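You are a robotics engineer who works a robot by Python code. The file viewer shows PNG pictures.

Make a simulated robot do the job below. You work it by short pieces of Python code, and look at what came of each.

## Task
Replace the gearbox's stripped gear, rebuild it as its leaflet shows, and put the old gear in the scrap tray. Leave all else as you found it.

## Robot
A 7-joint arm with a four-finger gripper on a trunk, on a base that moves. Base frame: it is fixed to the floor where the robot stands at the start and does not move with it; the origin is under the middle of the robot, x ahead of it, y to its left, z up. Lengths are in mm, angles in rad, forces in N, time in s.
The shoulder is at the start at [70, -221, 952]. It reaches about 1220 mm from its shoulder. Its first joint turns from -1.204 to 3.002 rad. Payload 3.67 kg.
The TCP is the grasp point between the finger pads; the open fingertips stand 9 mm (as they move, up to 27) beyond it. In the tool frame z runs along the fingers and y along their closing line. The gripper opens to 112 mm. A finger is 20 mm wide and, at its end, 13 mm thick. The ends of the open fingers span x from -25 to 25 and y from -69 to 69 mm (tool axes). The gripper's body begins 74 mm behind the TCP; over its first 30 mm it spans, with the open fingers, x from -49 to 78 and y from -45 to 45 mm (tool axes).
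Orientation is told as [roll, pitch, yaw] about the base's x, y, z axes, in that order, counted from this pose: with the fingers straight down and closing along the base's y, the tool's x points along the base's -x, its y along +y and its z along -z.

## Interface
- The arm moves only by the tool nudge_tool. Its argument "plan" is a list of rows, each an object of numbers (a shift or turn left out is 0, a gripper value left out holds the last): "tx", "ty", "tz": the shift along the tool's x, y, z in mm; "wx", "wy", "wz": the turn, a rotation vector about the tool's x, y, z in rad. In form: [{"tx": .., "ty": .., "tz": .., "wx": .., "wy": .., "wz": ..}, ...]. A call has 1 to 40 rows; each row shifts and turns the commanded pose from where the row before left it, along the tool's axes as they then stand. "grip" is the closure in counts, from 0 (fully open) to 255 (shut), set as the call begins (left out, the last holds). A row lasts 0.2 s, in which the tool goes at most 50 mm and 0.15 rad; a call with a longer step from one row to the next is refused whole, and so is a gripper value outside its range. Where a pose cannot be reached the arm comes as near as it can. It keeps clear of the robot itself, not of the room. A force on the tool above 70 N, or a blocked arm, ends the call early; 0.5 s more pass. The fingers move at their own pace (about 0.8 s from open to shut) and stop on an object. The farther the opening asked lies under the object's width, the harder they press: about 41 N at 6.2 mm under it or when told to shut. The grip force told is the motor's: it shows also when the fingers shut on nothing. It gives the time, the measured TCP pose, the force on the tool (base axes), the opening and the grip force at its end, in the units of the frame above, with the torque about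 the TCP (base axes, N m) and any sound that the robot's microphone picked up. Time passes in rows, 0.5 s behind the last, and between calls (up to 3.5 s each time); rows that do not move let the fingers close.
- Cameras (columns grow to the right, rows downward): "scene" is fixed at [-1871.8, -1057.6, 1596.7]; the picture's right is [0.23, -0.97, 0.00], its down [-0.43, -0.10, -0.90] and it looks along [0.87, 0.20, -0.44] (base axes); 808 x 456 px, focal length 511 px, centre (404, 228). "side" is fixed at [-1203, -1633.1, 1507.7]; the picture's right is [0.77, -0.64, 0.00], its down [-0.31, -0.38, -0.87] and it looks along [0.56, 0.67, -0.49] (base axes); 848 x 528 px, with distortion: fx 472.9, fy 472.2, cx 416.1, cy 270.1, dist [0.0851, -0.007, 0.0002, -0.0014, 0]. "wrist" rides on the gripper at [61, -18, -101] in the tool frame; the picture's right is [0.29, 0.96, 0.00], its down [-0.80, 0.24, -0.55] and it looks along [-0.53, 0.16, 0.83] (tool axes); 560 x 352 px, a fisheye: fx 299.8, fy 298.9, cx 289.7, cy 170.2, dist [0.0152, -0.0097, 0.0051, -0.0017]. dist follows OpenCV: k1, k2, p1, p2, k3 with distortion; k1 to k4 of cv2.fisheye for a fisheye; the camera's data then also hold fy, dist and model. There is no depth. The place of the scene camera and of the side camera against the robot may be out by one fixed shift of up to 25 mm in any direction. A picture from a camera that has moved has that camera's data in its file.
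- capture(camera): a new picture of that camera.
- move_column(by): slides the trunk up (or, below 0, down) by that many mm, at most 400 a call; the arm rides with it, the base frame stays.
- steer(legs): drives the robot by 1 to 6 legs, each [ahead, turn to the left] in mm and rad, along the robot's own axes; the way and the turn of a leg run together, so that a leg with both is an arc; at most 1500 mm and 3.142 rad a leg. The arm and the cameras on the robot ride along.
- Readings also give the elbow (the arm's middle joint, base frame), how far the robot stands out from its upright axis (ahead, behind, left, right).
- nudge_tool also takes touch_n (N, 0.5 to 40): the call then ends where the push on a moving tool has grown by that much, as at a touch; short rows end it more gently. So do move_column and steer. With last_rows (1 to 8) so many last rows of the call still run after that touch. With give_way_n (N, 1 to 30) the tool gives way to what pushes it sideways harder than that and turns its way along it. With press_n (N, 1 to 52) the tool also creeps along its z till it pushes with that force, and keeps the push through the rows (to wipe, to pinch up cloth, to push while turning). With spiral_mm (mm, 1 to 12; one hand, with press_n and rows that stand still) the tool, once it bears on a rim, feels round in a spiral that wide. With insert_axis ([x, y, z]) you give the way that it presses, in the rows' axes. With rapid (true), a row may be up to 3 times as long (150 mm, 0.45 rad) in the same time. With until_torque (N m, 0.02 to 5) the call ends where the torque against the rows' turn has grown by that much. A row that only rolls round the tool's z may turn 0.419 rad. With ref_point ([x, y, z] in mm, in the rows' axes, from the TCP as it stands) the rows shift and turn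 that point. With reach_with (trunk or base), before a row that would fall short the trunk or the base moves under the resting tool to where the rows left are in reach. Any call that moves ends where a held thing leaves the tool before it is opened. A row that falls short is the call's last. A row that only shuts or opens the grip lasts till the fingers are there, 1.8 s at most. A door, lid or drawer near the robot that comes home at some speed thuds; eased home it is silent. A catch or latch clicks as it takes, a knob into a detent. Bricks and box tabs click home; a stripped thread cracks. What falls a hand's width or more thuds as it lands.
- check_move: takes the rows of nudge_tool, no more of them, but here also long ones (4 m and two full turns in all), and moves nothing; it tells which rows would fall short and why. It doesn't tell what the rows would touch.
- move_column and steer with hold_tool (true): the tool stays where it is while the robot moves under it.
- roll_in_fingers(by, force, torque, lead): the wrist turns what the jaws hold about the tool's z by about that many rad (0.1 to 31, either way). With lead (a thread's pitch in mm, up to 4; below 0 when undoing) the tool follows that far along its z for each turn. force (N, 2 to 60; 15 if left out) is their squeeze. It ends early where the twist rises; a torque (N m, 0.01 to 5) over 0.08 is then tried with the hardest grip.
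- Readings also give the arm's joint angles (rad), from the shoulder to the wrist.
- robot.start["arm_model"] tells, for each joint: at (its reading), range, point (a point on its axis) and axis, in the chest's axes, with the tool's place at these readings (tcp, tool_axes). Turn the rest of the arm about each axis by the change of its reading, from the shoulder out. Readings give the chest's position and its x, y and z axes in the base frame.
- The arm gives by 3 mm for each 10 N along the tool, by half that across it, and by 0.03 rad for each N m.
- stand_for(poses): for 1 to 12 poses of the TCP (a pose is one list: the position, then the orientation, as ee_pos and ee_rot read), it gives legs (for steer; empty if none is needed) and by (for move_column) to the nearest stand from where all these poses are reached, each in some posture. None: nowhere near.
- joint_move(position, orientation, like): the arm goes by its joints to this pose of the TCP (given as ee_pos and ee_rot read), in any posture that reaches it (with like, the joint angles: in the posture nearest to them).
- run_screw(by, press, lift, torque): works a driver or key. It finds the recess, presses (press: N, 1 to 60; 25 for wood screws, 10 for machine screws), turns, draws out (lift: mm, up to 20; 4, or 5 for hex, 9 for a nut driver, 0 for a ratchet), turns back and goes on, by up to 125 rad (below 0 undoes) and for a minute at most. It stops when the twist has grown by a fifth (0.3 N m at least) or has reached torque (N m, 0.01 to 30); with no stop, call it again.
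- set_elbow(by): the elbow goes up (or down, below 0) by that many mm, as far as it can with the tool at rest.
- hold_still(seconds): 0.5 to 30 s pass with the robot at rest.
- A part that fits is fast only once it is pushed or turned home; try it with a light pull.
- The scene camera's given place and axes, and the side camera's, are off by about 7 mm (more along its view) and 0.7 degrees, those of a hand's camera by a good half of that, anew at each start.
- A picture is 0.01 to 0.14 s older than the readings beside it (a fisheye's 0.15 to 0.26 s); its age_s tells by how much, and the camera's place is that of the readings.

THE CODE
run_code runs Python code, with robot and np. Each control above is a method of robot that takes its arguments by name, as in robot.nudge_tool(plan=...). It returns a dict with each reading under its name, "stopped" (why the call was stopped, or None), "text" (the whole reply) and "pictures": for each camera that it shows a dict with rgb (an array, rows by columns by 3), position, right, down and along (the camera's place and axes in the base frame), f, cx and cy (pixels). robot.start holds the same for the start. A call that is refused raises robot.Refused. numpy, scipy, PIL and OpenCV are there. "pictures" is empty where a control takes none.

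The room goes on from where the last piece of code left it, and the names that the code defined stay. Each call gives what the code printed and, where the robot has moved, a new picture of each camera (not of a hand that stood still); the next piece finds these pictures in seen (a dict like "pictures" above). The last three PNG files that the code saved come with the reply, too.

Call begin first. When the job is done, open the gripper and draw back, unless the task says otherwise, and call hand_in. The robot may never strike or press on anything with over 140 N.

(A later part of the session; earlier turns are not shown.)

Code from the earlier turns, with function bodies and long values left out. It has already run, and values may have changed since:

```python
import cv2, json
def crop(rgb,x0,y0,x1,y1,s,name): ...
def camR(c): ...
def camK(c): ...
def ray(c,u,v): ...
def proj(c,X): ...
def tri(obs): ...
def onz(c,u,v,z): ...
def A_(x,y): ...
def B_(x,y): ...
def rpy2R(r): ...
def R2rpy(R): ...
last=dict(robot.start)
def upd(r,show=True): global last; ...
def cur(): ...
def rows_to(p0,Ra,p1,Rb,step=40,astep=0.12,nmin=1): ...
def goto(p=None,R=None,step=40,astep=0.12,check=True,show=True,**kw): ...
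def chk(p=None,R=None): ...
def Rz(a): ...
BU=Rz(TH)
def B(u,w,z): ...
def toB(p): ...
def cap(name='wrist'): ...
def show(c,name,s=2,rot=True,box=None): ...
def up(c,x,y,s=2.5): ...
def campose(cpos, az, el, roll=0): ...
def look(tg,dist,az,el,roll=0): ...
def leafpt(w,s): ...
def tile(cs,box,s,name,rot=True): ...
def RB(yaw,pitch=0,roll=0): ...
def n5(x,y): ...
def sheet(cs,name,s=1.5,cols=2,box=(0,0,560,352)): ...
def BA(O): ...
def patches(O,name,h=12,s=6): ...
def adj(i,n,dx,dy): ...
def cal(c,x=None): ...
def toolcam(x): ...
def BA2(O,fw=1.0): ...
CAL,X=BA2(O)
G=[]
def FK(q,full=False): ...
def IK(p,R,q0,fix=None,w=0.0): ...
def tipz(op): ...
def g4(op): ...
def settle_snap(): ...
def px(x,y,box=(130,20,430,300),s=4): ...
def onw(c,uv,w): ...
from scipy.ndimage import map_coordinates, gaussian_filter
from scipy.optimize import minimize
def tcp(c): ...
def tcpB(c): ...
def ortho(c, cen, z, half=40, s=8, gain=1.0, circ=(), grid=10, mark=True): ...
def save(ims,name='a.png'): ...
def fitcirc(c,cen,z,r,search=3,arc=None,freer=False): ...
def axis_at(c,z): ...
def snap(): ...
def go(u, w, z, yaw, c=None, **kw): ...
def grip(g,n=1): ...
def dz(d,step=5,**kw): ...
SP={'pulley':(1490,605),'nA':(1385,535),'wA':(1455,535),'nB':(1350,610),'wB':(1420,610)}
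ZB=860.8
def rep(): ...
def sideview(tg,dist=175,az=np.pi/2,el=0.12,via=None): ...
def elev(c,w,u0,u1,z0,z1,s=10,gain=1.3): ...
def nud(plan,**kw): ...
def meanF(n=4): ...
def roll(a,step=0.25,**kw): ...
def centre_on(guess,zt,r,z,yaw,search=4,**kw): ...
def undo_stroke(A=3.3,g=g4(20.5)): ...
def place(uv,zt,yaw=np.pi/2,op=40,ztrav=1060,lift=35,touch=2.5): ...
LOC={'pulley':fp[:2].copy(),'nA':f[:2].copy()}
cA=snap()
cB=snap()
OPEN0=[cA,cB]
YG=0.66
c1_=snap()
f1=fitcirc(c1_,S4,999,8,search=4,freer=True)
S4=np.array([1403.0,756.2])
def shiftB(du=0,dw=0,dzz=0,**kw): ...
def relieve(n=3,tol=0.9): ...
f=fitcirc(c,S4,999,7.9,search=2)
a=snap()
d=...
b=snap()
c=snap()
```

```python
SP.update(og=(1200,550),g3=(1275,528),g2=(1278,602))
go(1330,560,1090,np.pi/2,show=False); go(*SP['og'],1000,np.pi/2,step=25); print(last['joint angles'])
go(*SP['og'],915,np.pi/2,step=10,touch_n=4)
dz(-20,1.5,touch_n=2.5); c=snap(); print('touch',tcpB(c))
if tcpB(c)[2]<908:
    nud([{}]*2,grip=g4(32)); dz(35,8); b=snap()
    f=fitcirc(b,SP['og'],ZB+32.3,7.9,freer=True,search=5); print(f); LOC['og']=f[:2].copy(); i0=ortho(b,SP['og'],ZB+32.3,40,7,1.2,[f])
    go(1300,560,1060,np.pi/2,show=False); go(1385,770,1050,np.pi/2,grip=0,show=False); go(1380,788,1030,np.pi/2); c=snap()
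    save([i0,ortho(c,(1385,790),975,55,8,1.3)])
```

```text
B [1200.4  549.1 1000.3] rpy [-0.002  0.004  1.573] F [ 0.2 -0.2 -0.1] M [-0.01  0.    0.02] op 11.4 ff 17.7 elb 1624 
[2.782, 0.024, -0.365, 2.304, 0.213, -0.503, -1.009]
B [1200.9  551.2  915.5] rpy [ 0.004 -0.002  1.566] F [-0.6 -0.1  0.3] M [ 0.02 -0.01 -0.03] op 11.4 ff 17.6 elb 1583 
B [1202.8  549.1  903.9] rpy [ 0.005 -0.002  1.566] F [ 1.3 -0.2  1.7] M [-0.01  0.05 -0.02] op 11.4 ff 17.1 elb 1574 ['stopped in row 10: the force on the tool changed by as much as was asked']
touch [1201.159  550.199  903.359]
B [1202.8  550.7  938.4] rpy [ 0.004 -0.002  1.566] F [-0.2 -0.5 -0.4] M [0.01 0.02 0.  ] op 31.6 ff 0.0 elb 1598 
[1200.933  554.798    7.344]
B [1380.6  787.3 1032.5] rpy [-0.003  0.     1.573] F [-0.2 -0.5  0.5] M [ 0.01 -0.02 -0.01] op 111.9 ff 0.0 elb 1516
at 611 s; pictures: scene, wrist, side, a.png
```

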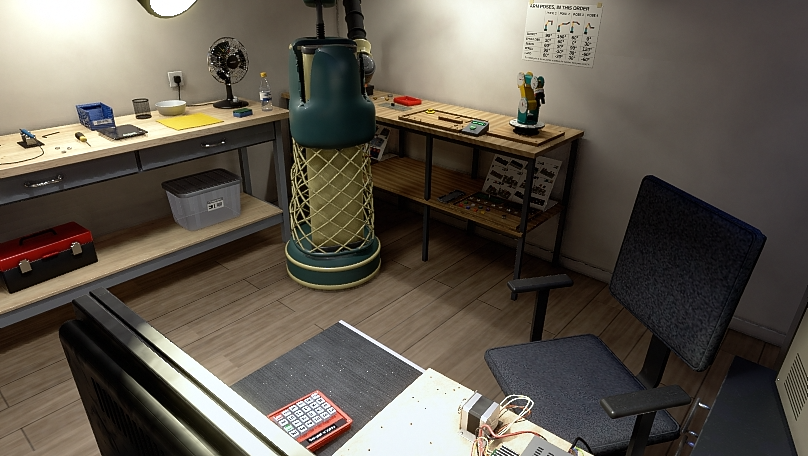

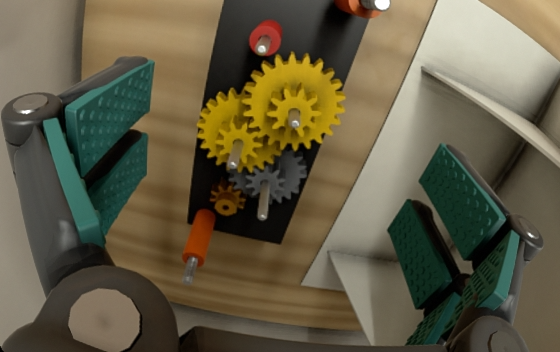

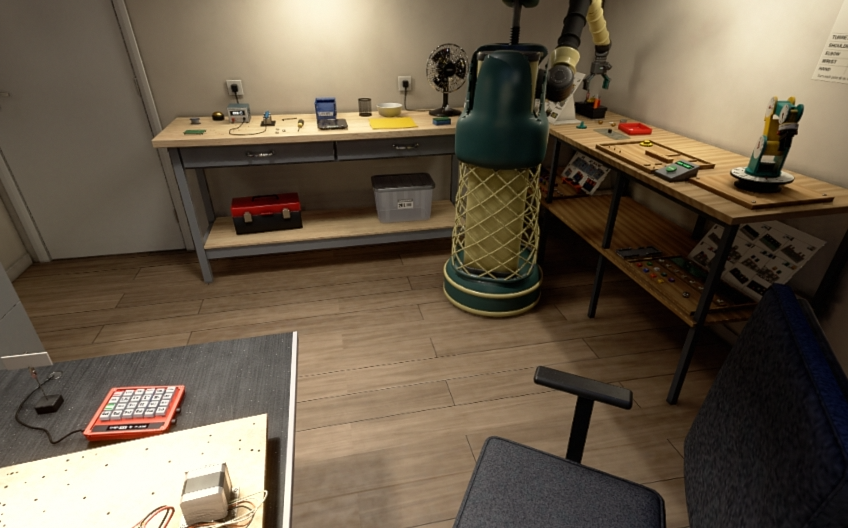

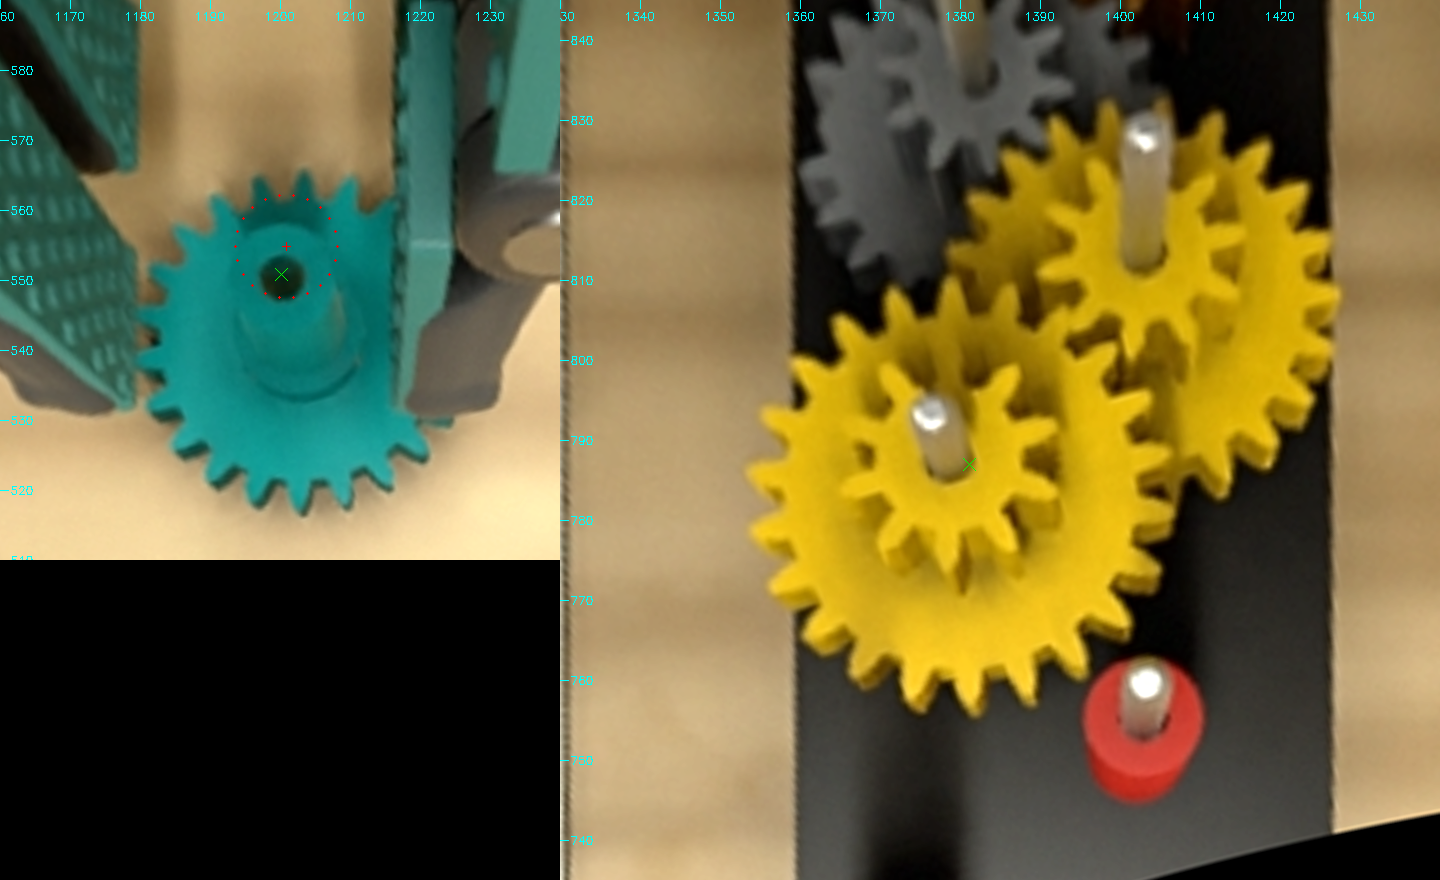

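```python
LOC['og']=np.array([1200.3,550.5])
def prof(c,x=24.6,s=8):
    tc=toolcam(CAL); Y,Z=np.meshgrid(-55+(np.arange(110*s)+.5)/s,-50+(np.arange(85*s)+.5)/s)
    uv=proj(tc,np.c_[np.full(Y.size,x),Y.ravel(),Z.ravel()]).astype(np.float32).reshape(*Y.shape,2)
    im=np.clip(cv2.remap(c['rgb'],uv[...,0],uv[...,1],cv2.INTER_CUBIC)*1.6,0,255).astype(np.uint8)
    for y in range(-50,51,10):
        X_=int((y+55)*s); cv2.line(im,(X_,0),(X_,85*s),(0,160,160),1); cv2.putText(im,str(y),(X_+2,12),0,.4,(0,255,255),1)
    for z in range(-40,31,10):
        Y_=int((z+50)*s); cv2.line(im,(0,Y_),(110*s,Y_),(0,160,160),1); cv2.putText(im,str(z),(2,Y_-2),0,.4,(0,255,255),1)
    return im
save([prof(G[3]),prof(G[4])])
# gear model fit: outline of an n-tooth wheel at height z
def gear_outline(n,m=2.25):
    rp=m*n/2; ro=rp+m; rr=rp-1.25*m
    rs=np.linspace(rp-0.6*m,ro,6); hw=np.interp(rs,[rp-0.6*m,rp,ro],[1.65,1.55,0.6])
    pts=[];nr=[]
    for k in range(n):
        a=2*np.pi*k/n; er=np.array([np.cos(a),np.sin(a)]); et=np.array([-er[1],er[0]])
        for r_,h in zip(rs,hw):
            for sg in(1,-1):
                pts.append(er*r_+et*h*sg); v=et*sg+er*0.35; nr.append(v/np.linalg.norm(v))
        pts.append(er*ro); nr.append(er)
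    return np.array(pts),np.array(nr)
def gear_pts(cen,ph,n):
    p,nr=gear_outline(n); Rm=Rz(ph)[:2,:2]; return p@Rm.T+cen[:2],nr@Rm.T
def fitgear(c,cen,z,n,search=2,arc=None,ph0=None):
    cc=cal(c); im=c['rgb'].astype(float); im=np.log(im+12)
    def samp(P_):
        uv=proj(cc,np.c_[P_,np.full(len(P_),z)]@BU.T); return np.array([map_coordinates(im[...,k],[uv[:,1],uv[:,0]],order=1,mode='nearest') for k in range(3)])
    def cost(x):
        p,nr=gear_pts(x[:2],x[2],n)
        if arc is not None:
            an=np.degrees(np.arctan2(p[:,1]-x[1],p[:,0]-x[0])); k=np.zeros(len(p),bool)
            for a0,a1 in arc: k|=((an-a0)%360)<(a1-a0)
            p,nr=p[k],nr[k]
        d=samp(p-nr*.45)-samp(p+nr*.45); return -np.mean(np.sqrt(np.linalg.norm(d,axis=0)+1e-3)*np.where(d.sum(0)>0,1,0.4))
    g=np.arange(-search,search+.01,.7); phs=np.arange(0,2*np.pi/n,0.7/(1.125*n)) if ph0 is None else [ph0]
    best=min((cost(np.array([cen[0]+i,cen[1]+j,p_])),cen[0]+i,cen[1]+j,p_) for i in g for j in g for p_ in phs)
    x0=np.array(best[1:]); s=minimize(cost,x0,method='Nelder-Mead',options=dict(initial_simplex=np.vstack([x0,x0+np.diag([.3,.3,.02])]),xatol=.005))
    x=s.x; x[2]%=2*np.pi/n; return x
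def orthog(c,cen,z,gs,half=35,s=10,gain=1.3):
    im=ortho(c,cen,z,half,s,gain)
    for x,n in gs:
        for u,w in list(gear_pts(x[:2],x[2],n)[0])+[x[:2]]: cv2.circle(im,(int(round((u-cen[0]+half)*s-.5)),int(round((cen[1]-w+half)*s-.5))),1,(255,0,0),-1)
    return im
S3=np.array([1378.7,787.8])
fp=fitgear(c,S3,975,10); fw=fitgear(c,S3,963,24); print(fp[:2],np.degrees(fp[2]),fw[:2],np.degrees(fw[2]))
save([orthog(c,S3,975,[(fp,10)]),orthog(c,S3,963,[(fw,24)])],'b.png')
```

```text
[1378.621  787.757] 17.390889999826136 [1379.195  787.258] 3.442981454713192
at 611 s; pictures: a.png, b.png
```

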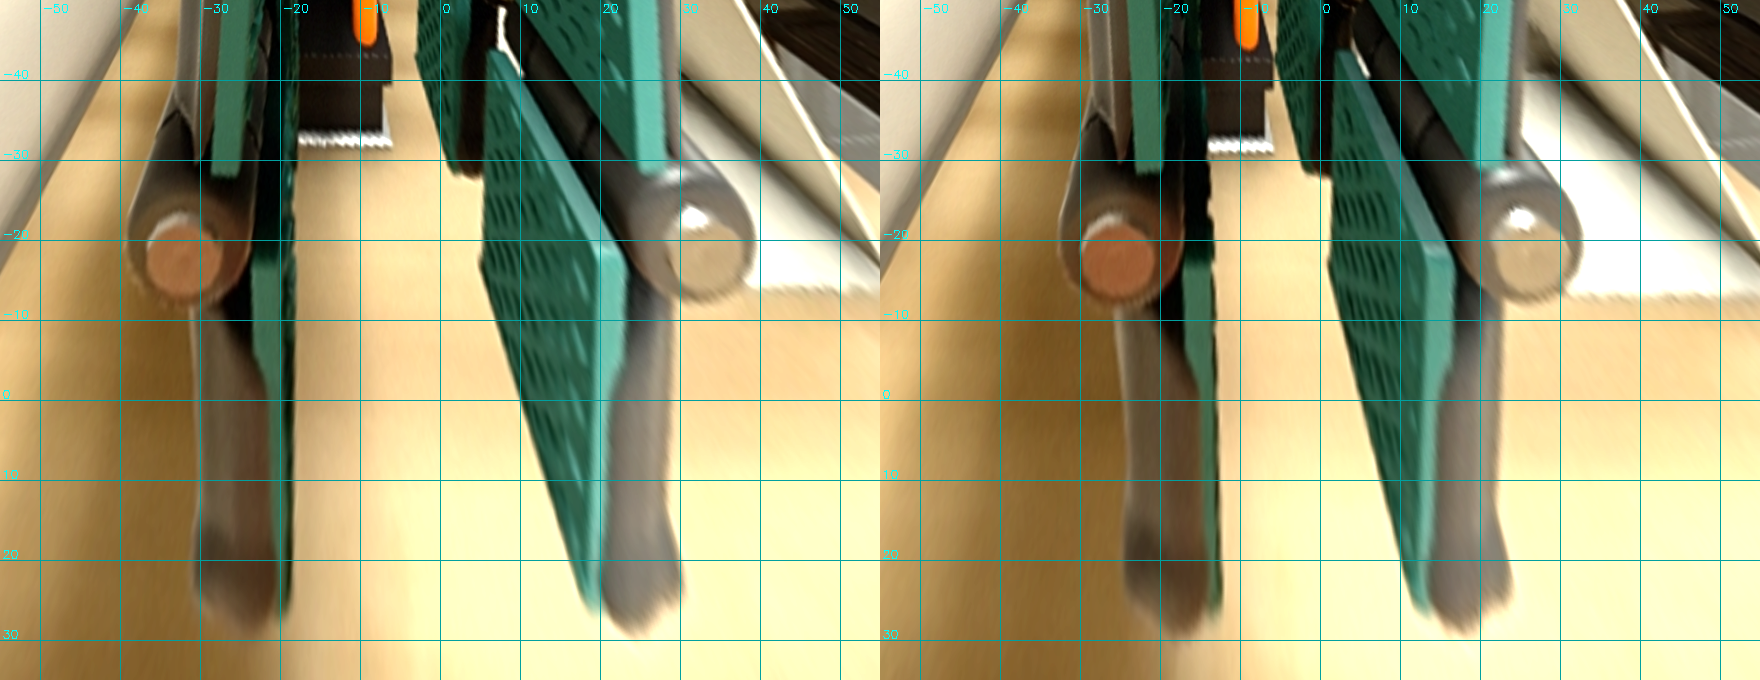

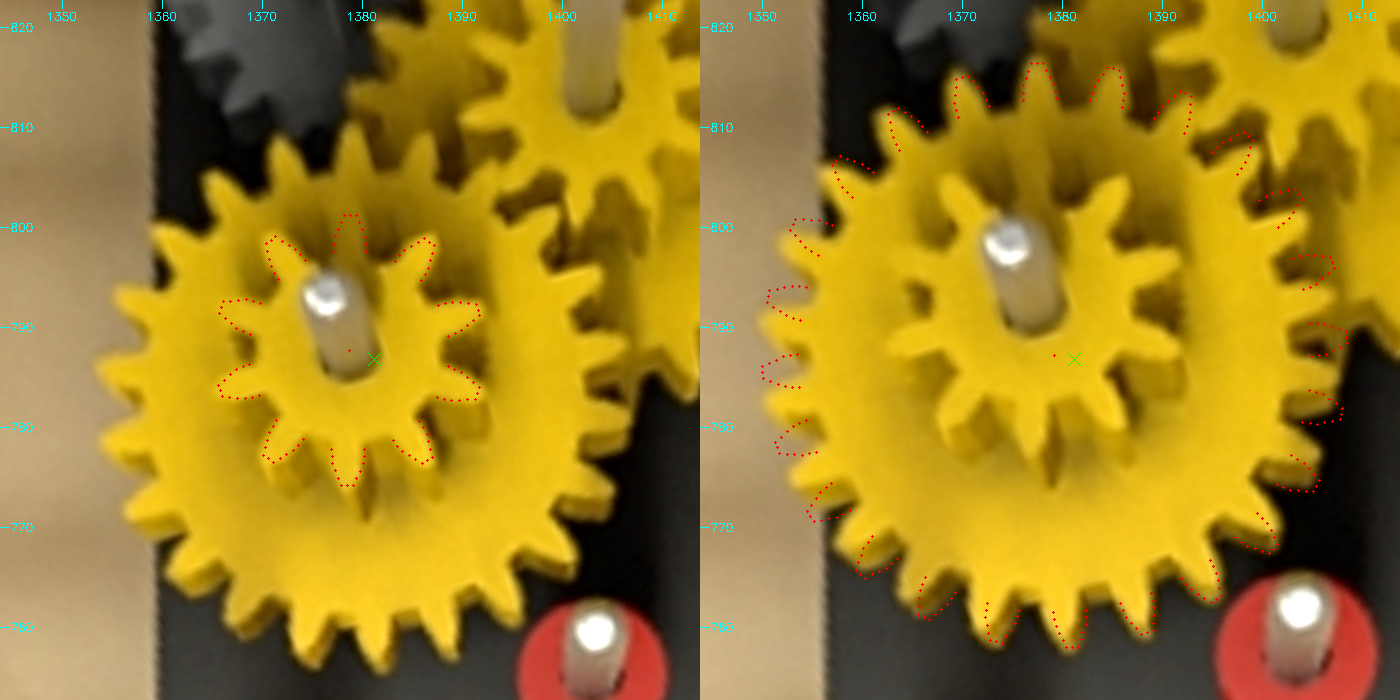

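```python
def polar_fft(c,cen,z,r):
    cc=cal(c); a=np.linspace(0,2*np.pi,720,endpoint=False)
    uv=proj(cc,np.c_[cen[0]+r*np.cos(a),cen[1]+r*np.sin(a),np.full(720,z)]@BU.T)
    v=map_coordinates(c['rgb'].astype(float)[...,1]-c['rgb'].astype(float)[...,2]*.7,[uv[:,1],uv[:,0]],order=1); F=np.abs(np.fft.rfft(v-v.mean())); return {k:int(F[k]) for k in range(20,27)}
print(polar_fft(c,S3,963,27)); print(polar_fft(OPEN0[0],[1401.5,753.5],974.7,27))
def gear_outline(n):
    ro={10:13.9}.get(n,RO); rs=np.linspace(ro-3.6,ro,6); hw=np.interp(rs,[ro-3.6,ro-2.3,ro],[1.65,1.5,0.55] if n==10 else [1.9,1.6,0.65])
    pts=[];nr=[]
    for k in range(n):
        a=2*np.pi*k/n; er=np.array([np.cos(a),np.sin(a)]); et=np.array([-er[1],er[0]])
        for r_,h in zip(rs,hw):
            for sg in(1,-1):
                pts.append(er*r_+et*h*sg); v=et*sg+er*0.35; nr.append(v/np.linalg.norm(v))
        pts.append(er*ro); nr.append(er)
    return np.array(pts),np.array(nr)
import functools
RO=29.2; gear_outline=functools.lru_cache(None)(gear_outline)
ims=[]
for n in (22,23):
    fw=fitgear(c,S3,963,n); print(n,fw[:2],np.degrees(fw[2])); ims.append(orthog(c,S3,963,[(fw,n)],s=12))
save(ims)
```

```text
{20: 1217, 21: 2269, 22: 17298, 23: 3225, 24: 4220, 25: 1388, 26: 1527}
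{20: 608, 21: 648, 22: 530, 23: 668, 24: 280, 25: 851, 26: 1454}
22 [1378.53   787.948] 10.773111642140842
23 [1380.223  788.204] 2.885201091612206
at 611 s; pictures: a.png
```

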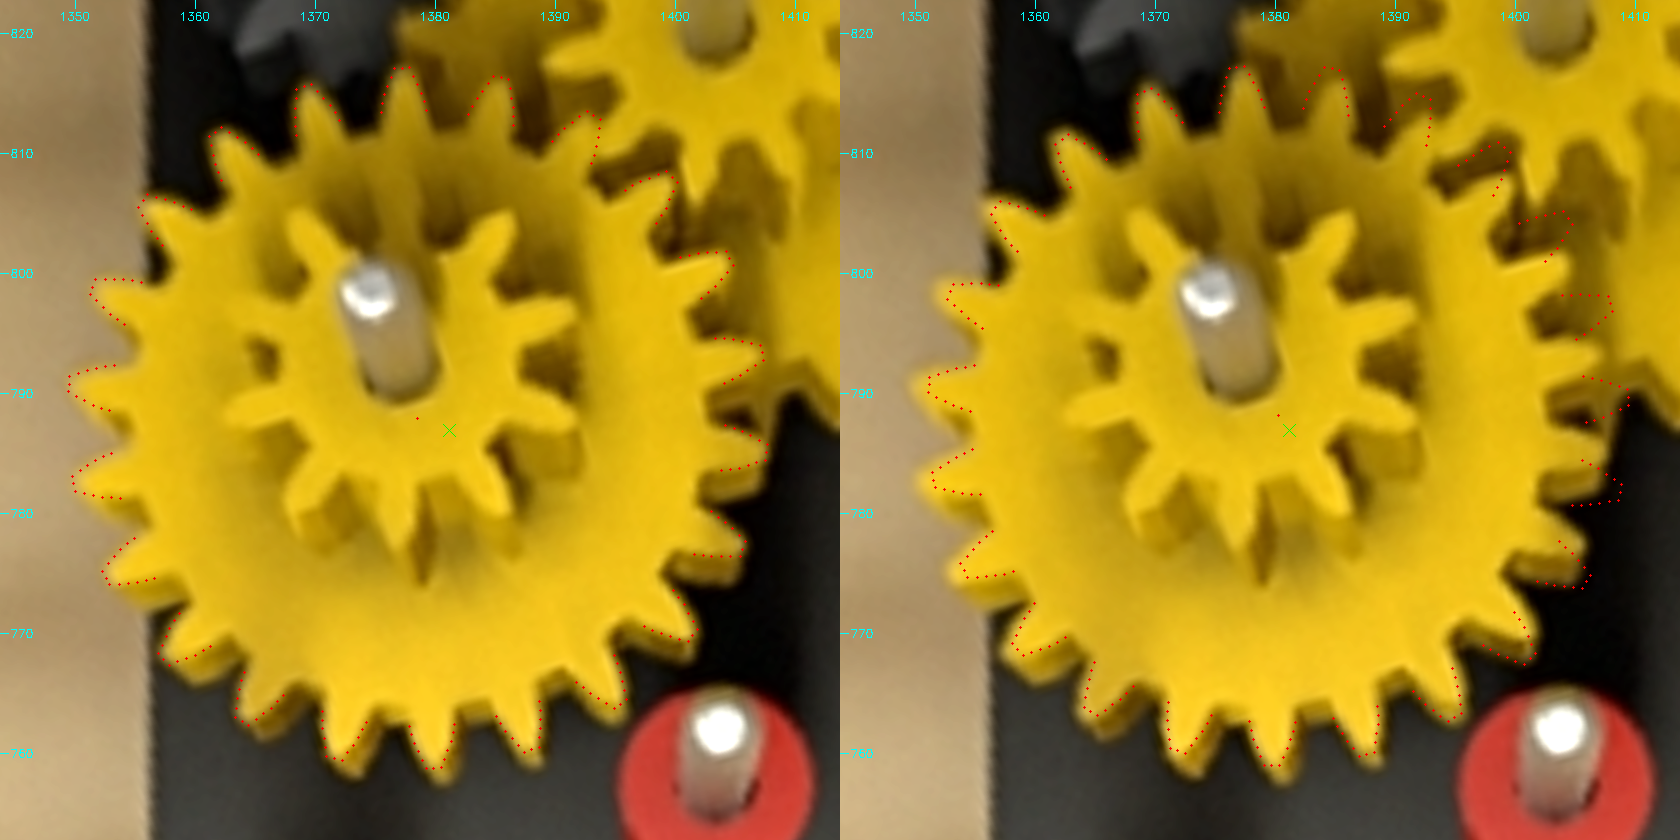

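```python
def take_gear(cen,ztop,yaw,op=30,g=g4(18)):
    # ztop: top of the pinion
    go(*cen,max(1030,ztop+50),yaw,grip=g4(op),show=False)
    c=snap(); f=fitgear(c,cen,ztop,10,search=2.1); print('fit',f[:2],np.degrees(f[2]),tcpB(c))
    go(f[0],f[1],ztop+31,yaw,c,step=4,touch_n=4,show=False)
    c=snap(); f=fitgear(c,f[:2],ztop,10,search=1.4); print('fit',f[:2],np.degrees(f[2]),tcpB(c)); i0=orthog(c,f[:2],ztop,[(f,10)],30,8)
    go(f[0],f[1],ztop+17,yaw,c,step=2,touch_n=3)
    c=snap(); f=fitgear(c,f[:2],ztop,10,search=1.4); print('fit',f[:2],np.degrees(f[2]),tcpB(c),axis_at(c,ztop)); i1=orthog(c,f[:2],ztop,[(f,10)],30,8)
    save([i0,i1]); return c,f
Y3=np.radians(35.4)
c,f=take_gear(S3,975,Y3)
```

```text
fit [1378.319  787.975] 17.387841691424637 [1377.757  788.707 1031.823]
fit [1375.898  786.318] 14.243488828952488 [1375.386  787.078 1005.719]
B [1377.6  786.8  992.2] rpy [0.001 0.    0.618] F [ 0.6 -0.3 -0.8] M [ 0.02 -0.02 -0.01] op 30.0 ff 0.1 elb 1481 
fit [1377.336  787.59 ] 17.42761715051542 [1377.286  786.96   991.14 ] [1377.285  786.924  975.   ]
at 620 s; pictures: scene, wrist, side, a.png
```

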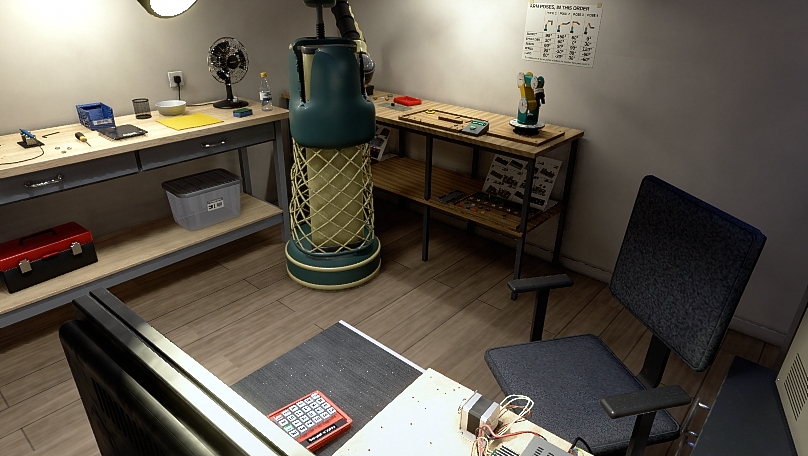

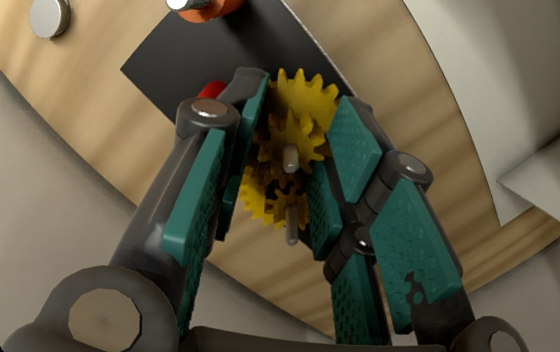

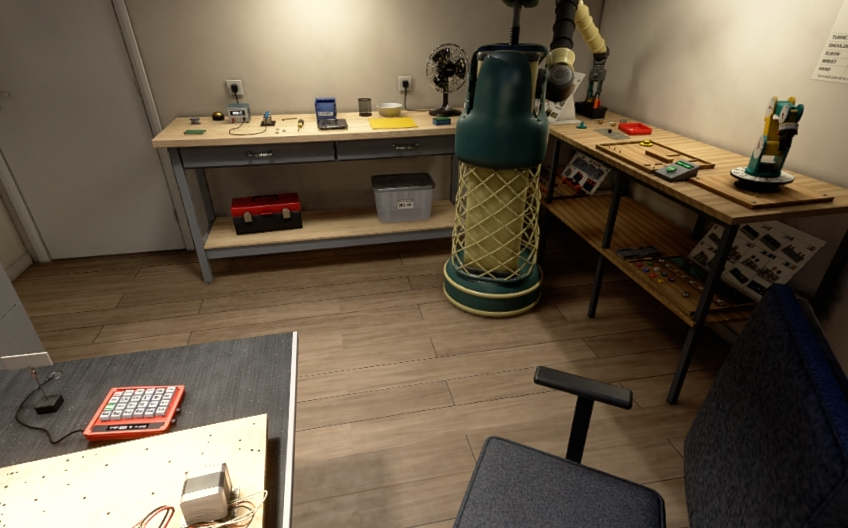

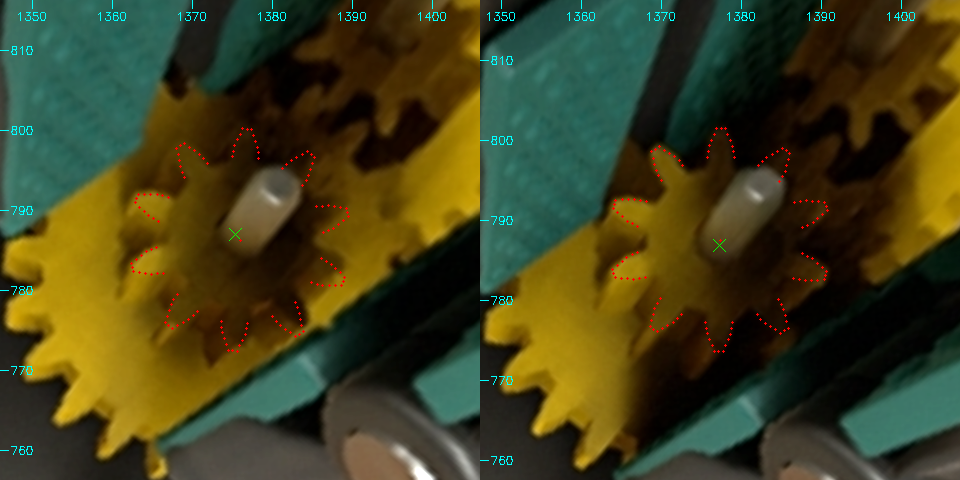

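```python
def pull_gear(c,f,ztop,steps,g=g4(18.5)):
    d=f[:2]-axis_at(c,ztop)[:2]; shiftB(*d)
    grip(g,3); relieve(); a=snap(); print(tcpB(a))
    for d in steps:
        dz(d,1,touch_n=4)
        if last['stopped']: break
        relieve(2)
    b=snap(); return a,b
G3REF=pull_gear(c,f,975,[4,6,8,10,14]); sheet(G3REF,'a.png',3,2,(160,0,440,260))
```

```text
B [1377.1  787.1  992.3] rpy [0.001 0.    0.618] F [-0.1 -0.4  0.9] M [-0.03  0.01 -0.01] op 24.4 ff 31.9 elb 1480 ['mean force: [-0.48, -0.14, 0.9]']
relieve 0 [ 0.2 -0.2  1.1]
[1376.302  787.017  991.219]
B [1376.7  787.9  996. ] rpy [0.001 0.    0.618] F [ 0.6 -0.  -0.2] M [ 0.05 -0.01  0.04] op 24.4 ff 31.7 elb 1482 
relieve 0 [ 0.1  0.1 -0.1]
B [1377.6  786.3 1003.4] rpy [0.001 0.    0.618] F [-0.2 -0.1  0.5] M [ 0.02  0.   -0.01] op 24.4 ff 30.9 elb 1483 
relieve 0 [-0.1  0.3  0.1]
B [1376.5  786.8 1010.4] rpy [0.001 0.    0.618] F [-0.3 -0.4 -0.4] M [ 0.01 -0.02 -0.01] op 24.4 ff 31.3 elb 1488 
relieve 0 [-0.1 -0.2  0.1]
B [1376.   786.6 1021.2] rpy [0.001 0.    0.618] F [-0.2  0.4  0.1] M [-0.01  0.    0.02] op 24.4 ff 32.0 elb 1494 
relieve 0 [ 0.2 -0.1 -0.2]
B [1377.4  786.8 1034.5] rpy [0.001 0.    0.618] F [-0.1 -0.4  0.3] M [ 0.03  0.02 -0.01] op 24.4 ff 32.2 elb 1498 
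relieve 0 [-0. -0. -0.]
at 639 s; pictures: scene, wrist, side, a.png
```

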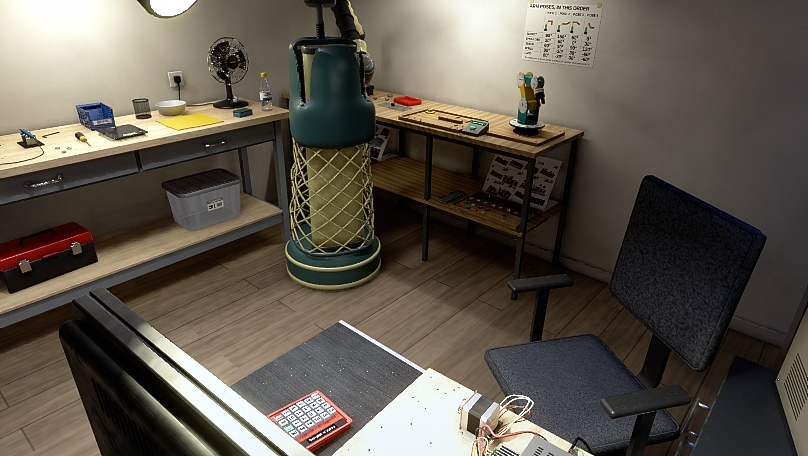

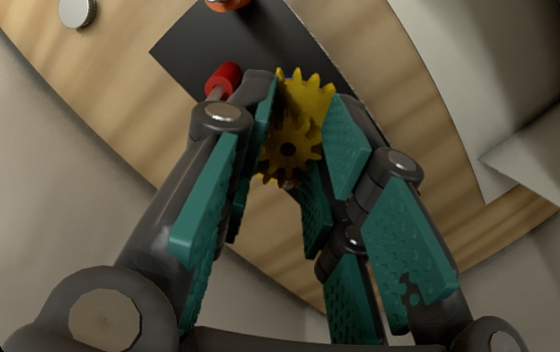

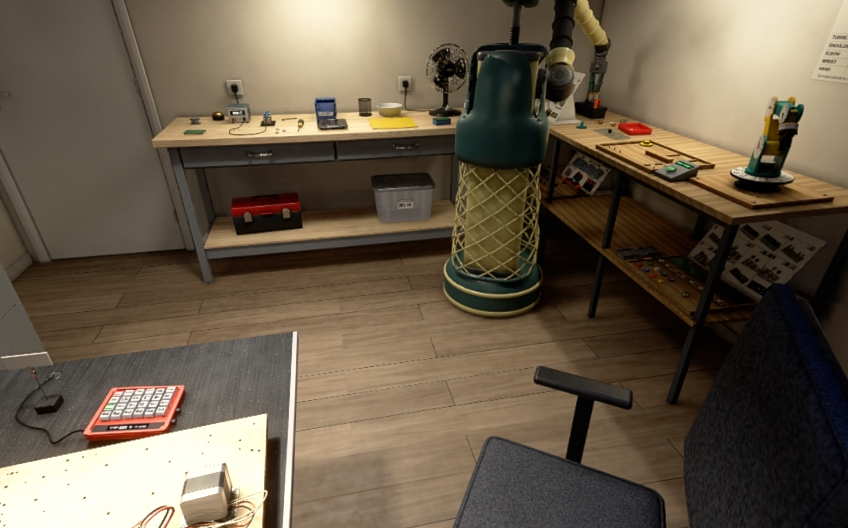

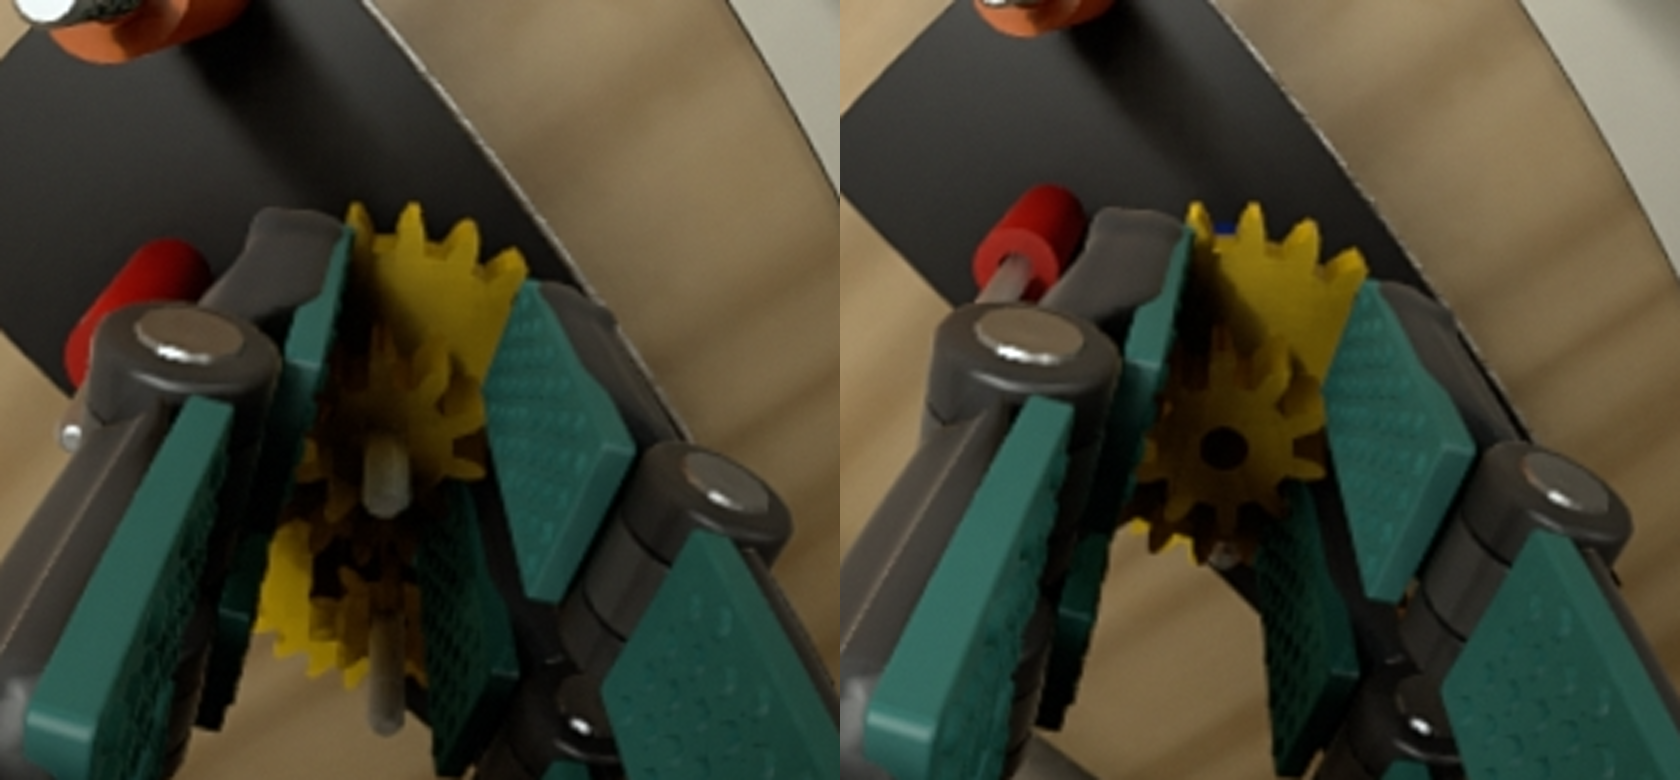

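```python
dz(35,10)
go(1340,600,1070,np.pi/2,show=False)
a,b=place(SP['g3'],ZB+36.5,op=36,ztrav=1030)
f=fitgear(b,SP['g3'],ZB+20,10,search=3.5); print(f); LOC['g3']=f.copy(); i0=orthog(b,SP['g3'],ZB+20,[(f,10)],35,8)
go(1300,560,1060,np.pi/2,show=False); go(1395,790,1050,np.pi/2,grip=0,show=False); go(1395,820,1025,np.pi/2); c=snap()
S2=np.array([1401.8,819.8])
fp=fitgear(c,S2,963,10); fw=fitgear(c,S2,951,22); print(fp[:2],np.degrees(fp[2]),fw[:2],np.degrees(fw[2]))
save([i0,orthog(c,S2,963,[(fp,10)],40,8),orthog(c,S2,951,[(fw,22)],40,8)])
```

```text
B [1377.7  787.7 1070.7] rpy [0.001 0.    0.618] F [ 0.1  0.  -0.4] M [0.01 0.03 0.01] op 24.4 ff 31.8 elb 1510 
B [1275.4  529.9  898. ] rpy [ 0.005 -0.001  1.576] F [-0.3  0.7 -0.3] M [-0.01 -0.   -0.04] op 24.4 ff 31.8 elb 1559 ['stopped in row 11: the force on the tool changed by as much as was asked']
touch [1274.604  529.998  897.008]
B [1275.   529.1  933.4] rpy [ 0.005 -0.001  1.576] F [0.6 0.2 0.3] M [-0.01  0.02  0.  ] op 35.8 ff 0.1 elb 1582 
[1276.245  530.347    0.009]
B [1396.4  822.6 1025.9] rpy [-0.002 -0.007  1.573] F [-0.8  0.5 -0.3] M [-0.03 -0.04 -0.02] op 111.9 ff 0.1 elb 1495 
[1402.832  820.012] 12.984667759100997 [1402.888  820.156] 3.1783017806330505
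at 657 s; pictures: scene, wrist, side, a.png
```

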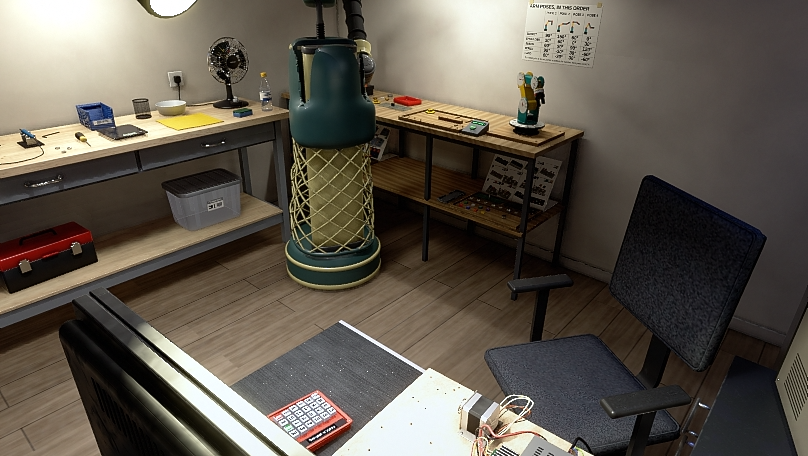

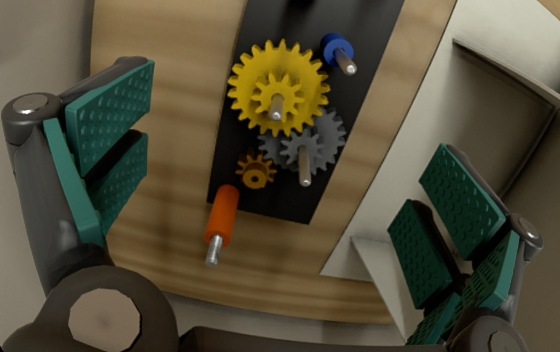

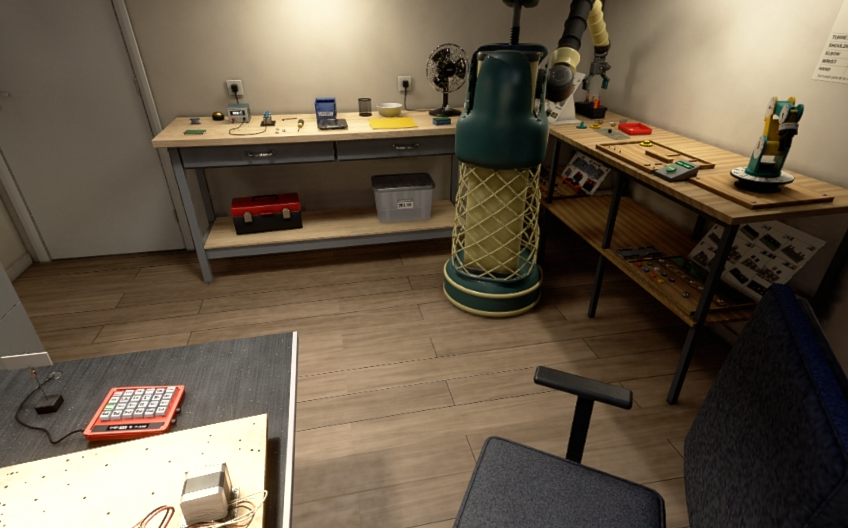

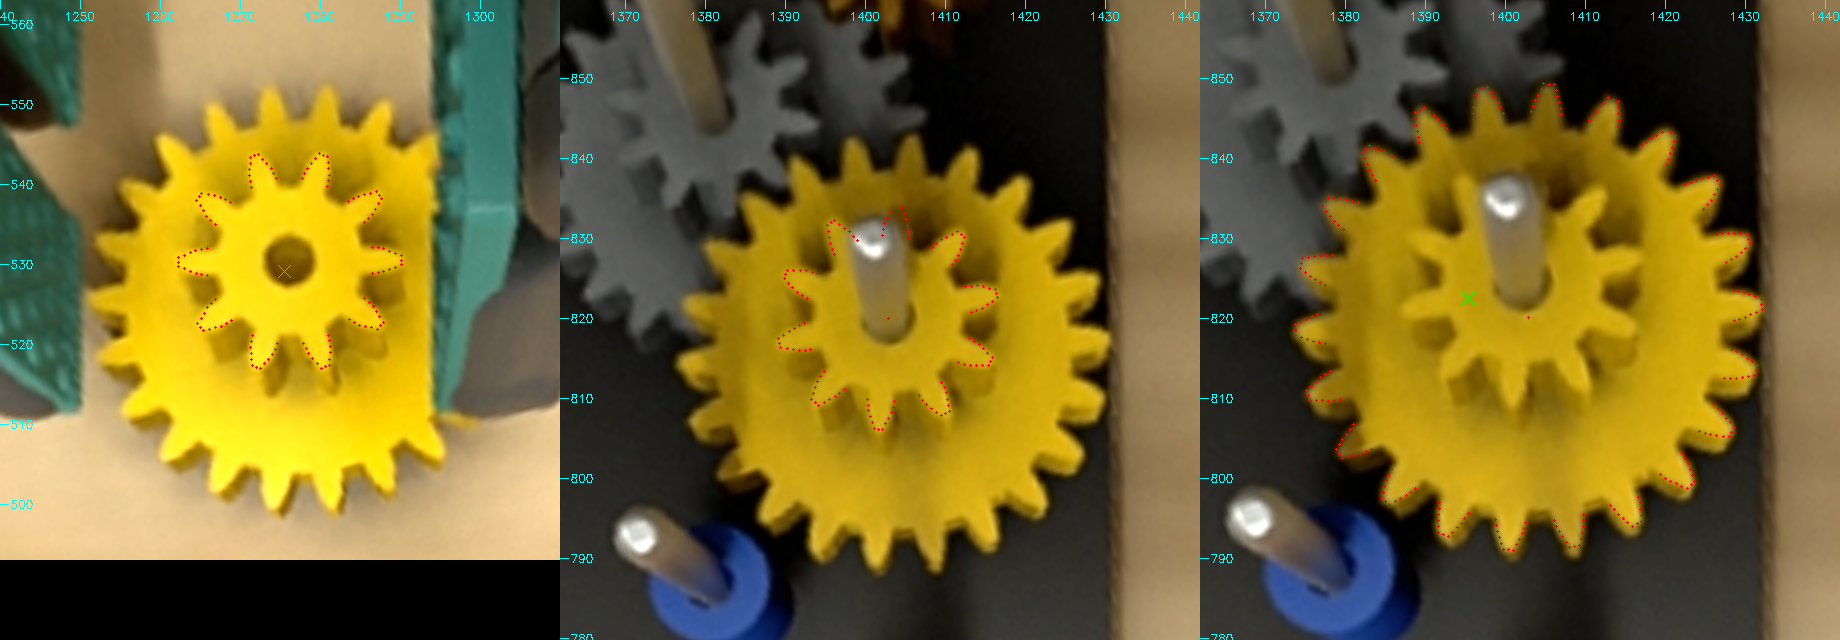

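```python
G2PH=(fp.copy(),fw.copy()); S2=fp[:2].copy()
Y2=np.radians(31)
go(*S2,1040,np.pi/2,show=False)
c,f=take_gear(S2,963,Y2)
```

```text
fit [1403.39   820.817] 13.172324820911358 [1404.927  821.229 1031.011]
fit [1402.456  819.503] 13.069679063090799 [1403.251  820.147  992.032]
B [1401.3  820.   980.2] rpy [-0.001 -0.003  0.538] F [-1.   0.5  0.5] M [-0.01 -0.    0.01] op 29.1 ff 0.0 elb 1453 
fit [1402.428  819.664] 13.06979296166133 [1401.308  819.665  980.915] [1401.37   819.669  963.   ]
at 668 s; pictures: scene, wrist, side, a.png
```

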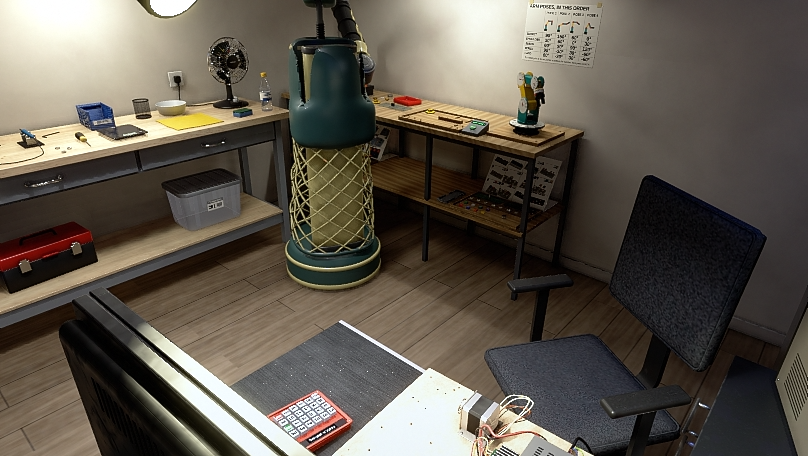

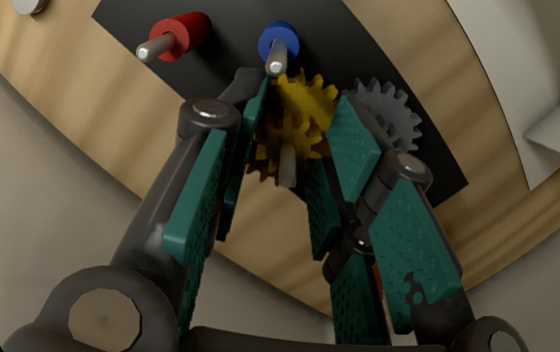

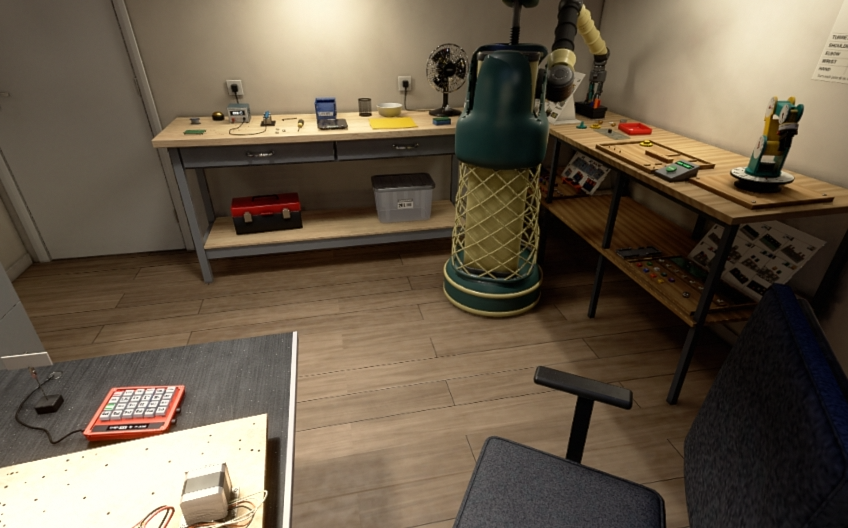

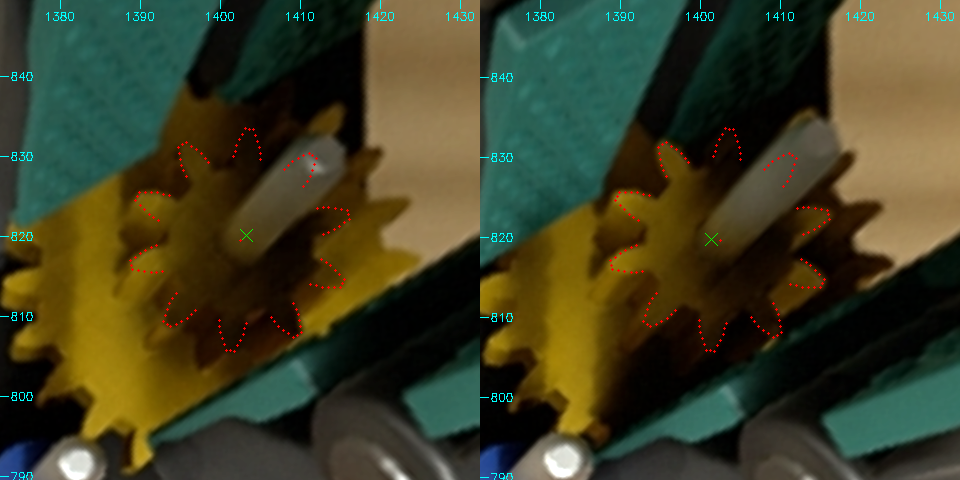

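```python
G2REF=pull_gear(c,f,963,[4,8,12,14,16]); sheet(G2REF,'a.png',3,2,(160,0,440,260))
```

```text
B [1402.2  820.4  981.7] rpy [ 0.001 -0.003  0.538] F [-0.8  0.6  1.1] M [0.02 0.05 0.01] op 24.5 ff 31.7 elb 1455 ['mean force: [-0.38, 0.25, 0.52]']
relieve 1 [-0.2  0.7  0. ]
[1402.498  821.211  981.385]
B [1403.7  819.8  986.6] rpy [ 0.001 -0.003  0.538] F [ 0.2 -0.1 -0.1] M [ 0.01  0.02 -0.01] op 24.5 ff 31.5 elb 1454 
relieve 1 [-0.7  0.3 -0.2]
B [1402.   819.9  994.4] rpy [-0.001 -0.005  0.538] F [ 0.8 -0.4 -0.4] M [-0.   -0.04  0.01] op 24.5 ff 31.5 elb 1462 
relieve 0 [-0.1  0.2 -0.5]
B [1403.   820.4 1006.8] rpy [-0.001 -0.003  0.538] F [-0.5 -0.1 -1.4] M [-0.03  0.03  0.06] op 24.5 ff 31.4 elb 1459 
relieve 0 [-0.4  0.2 -0.2]
B [1402.2  821.3 1020.3] rpy [-0.001 -0.003  0.538] F [ 0.3  0.6 -0.8] M [ 0.02 -0.03 -0.01] op 24.5 ff 31.5 elb 1469 
relieve 0 [ 0.   0.1 -0.4]
B [1402.1  820.1 1037. ] rpy [-0.001 -0.003  0.538] F [-0.   0.1  0.1] M [ 0.01 -0.    0.03] op 24.5 ff 31.4 elb 1475 
relieve 0 [ 0.2  0.1 -0. ]
at 693 s; pictures: scene, wrist, side, a.png
```

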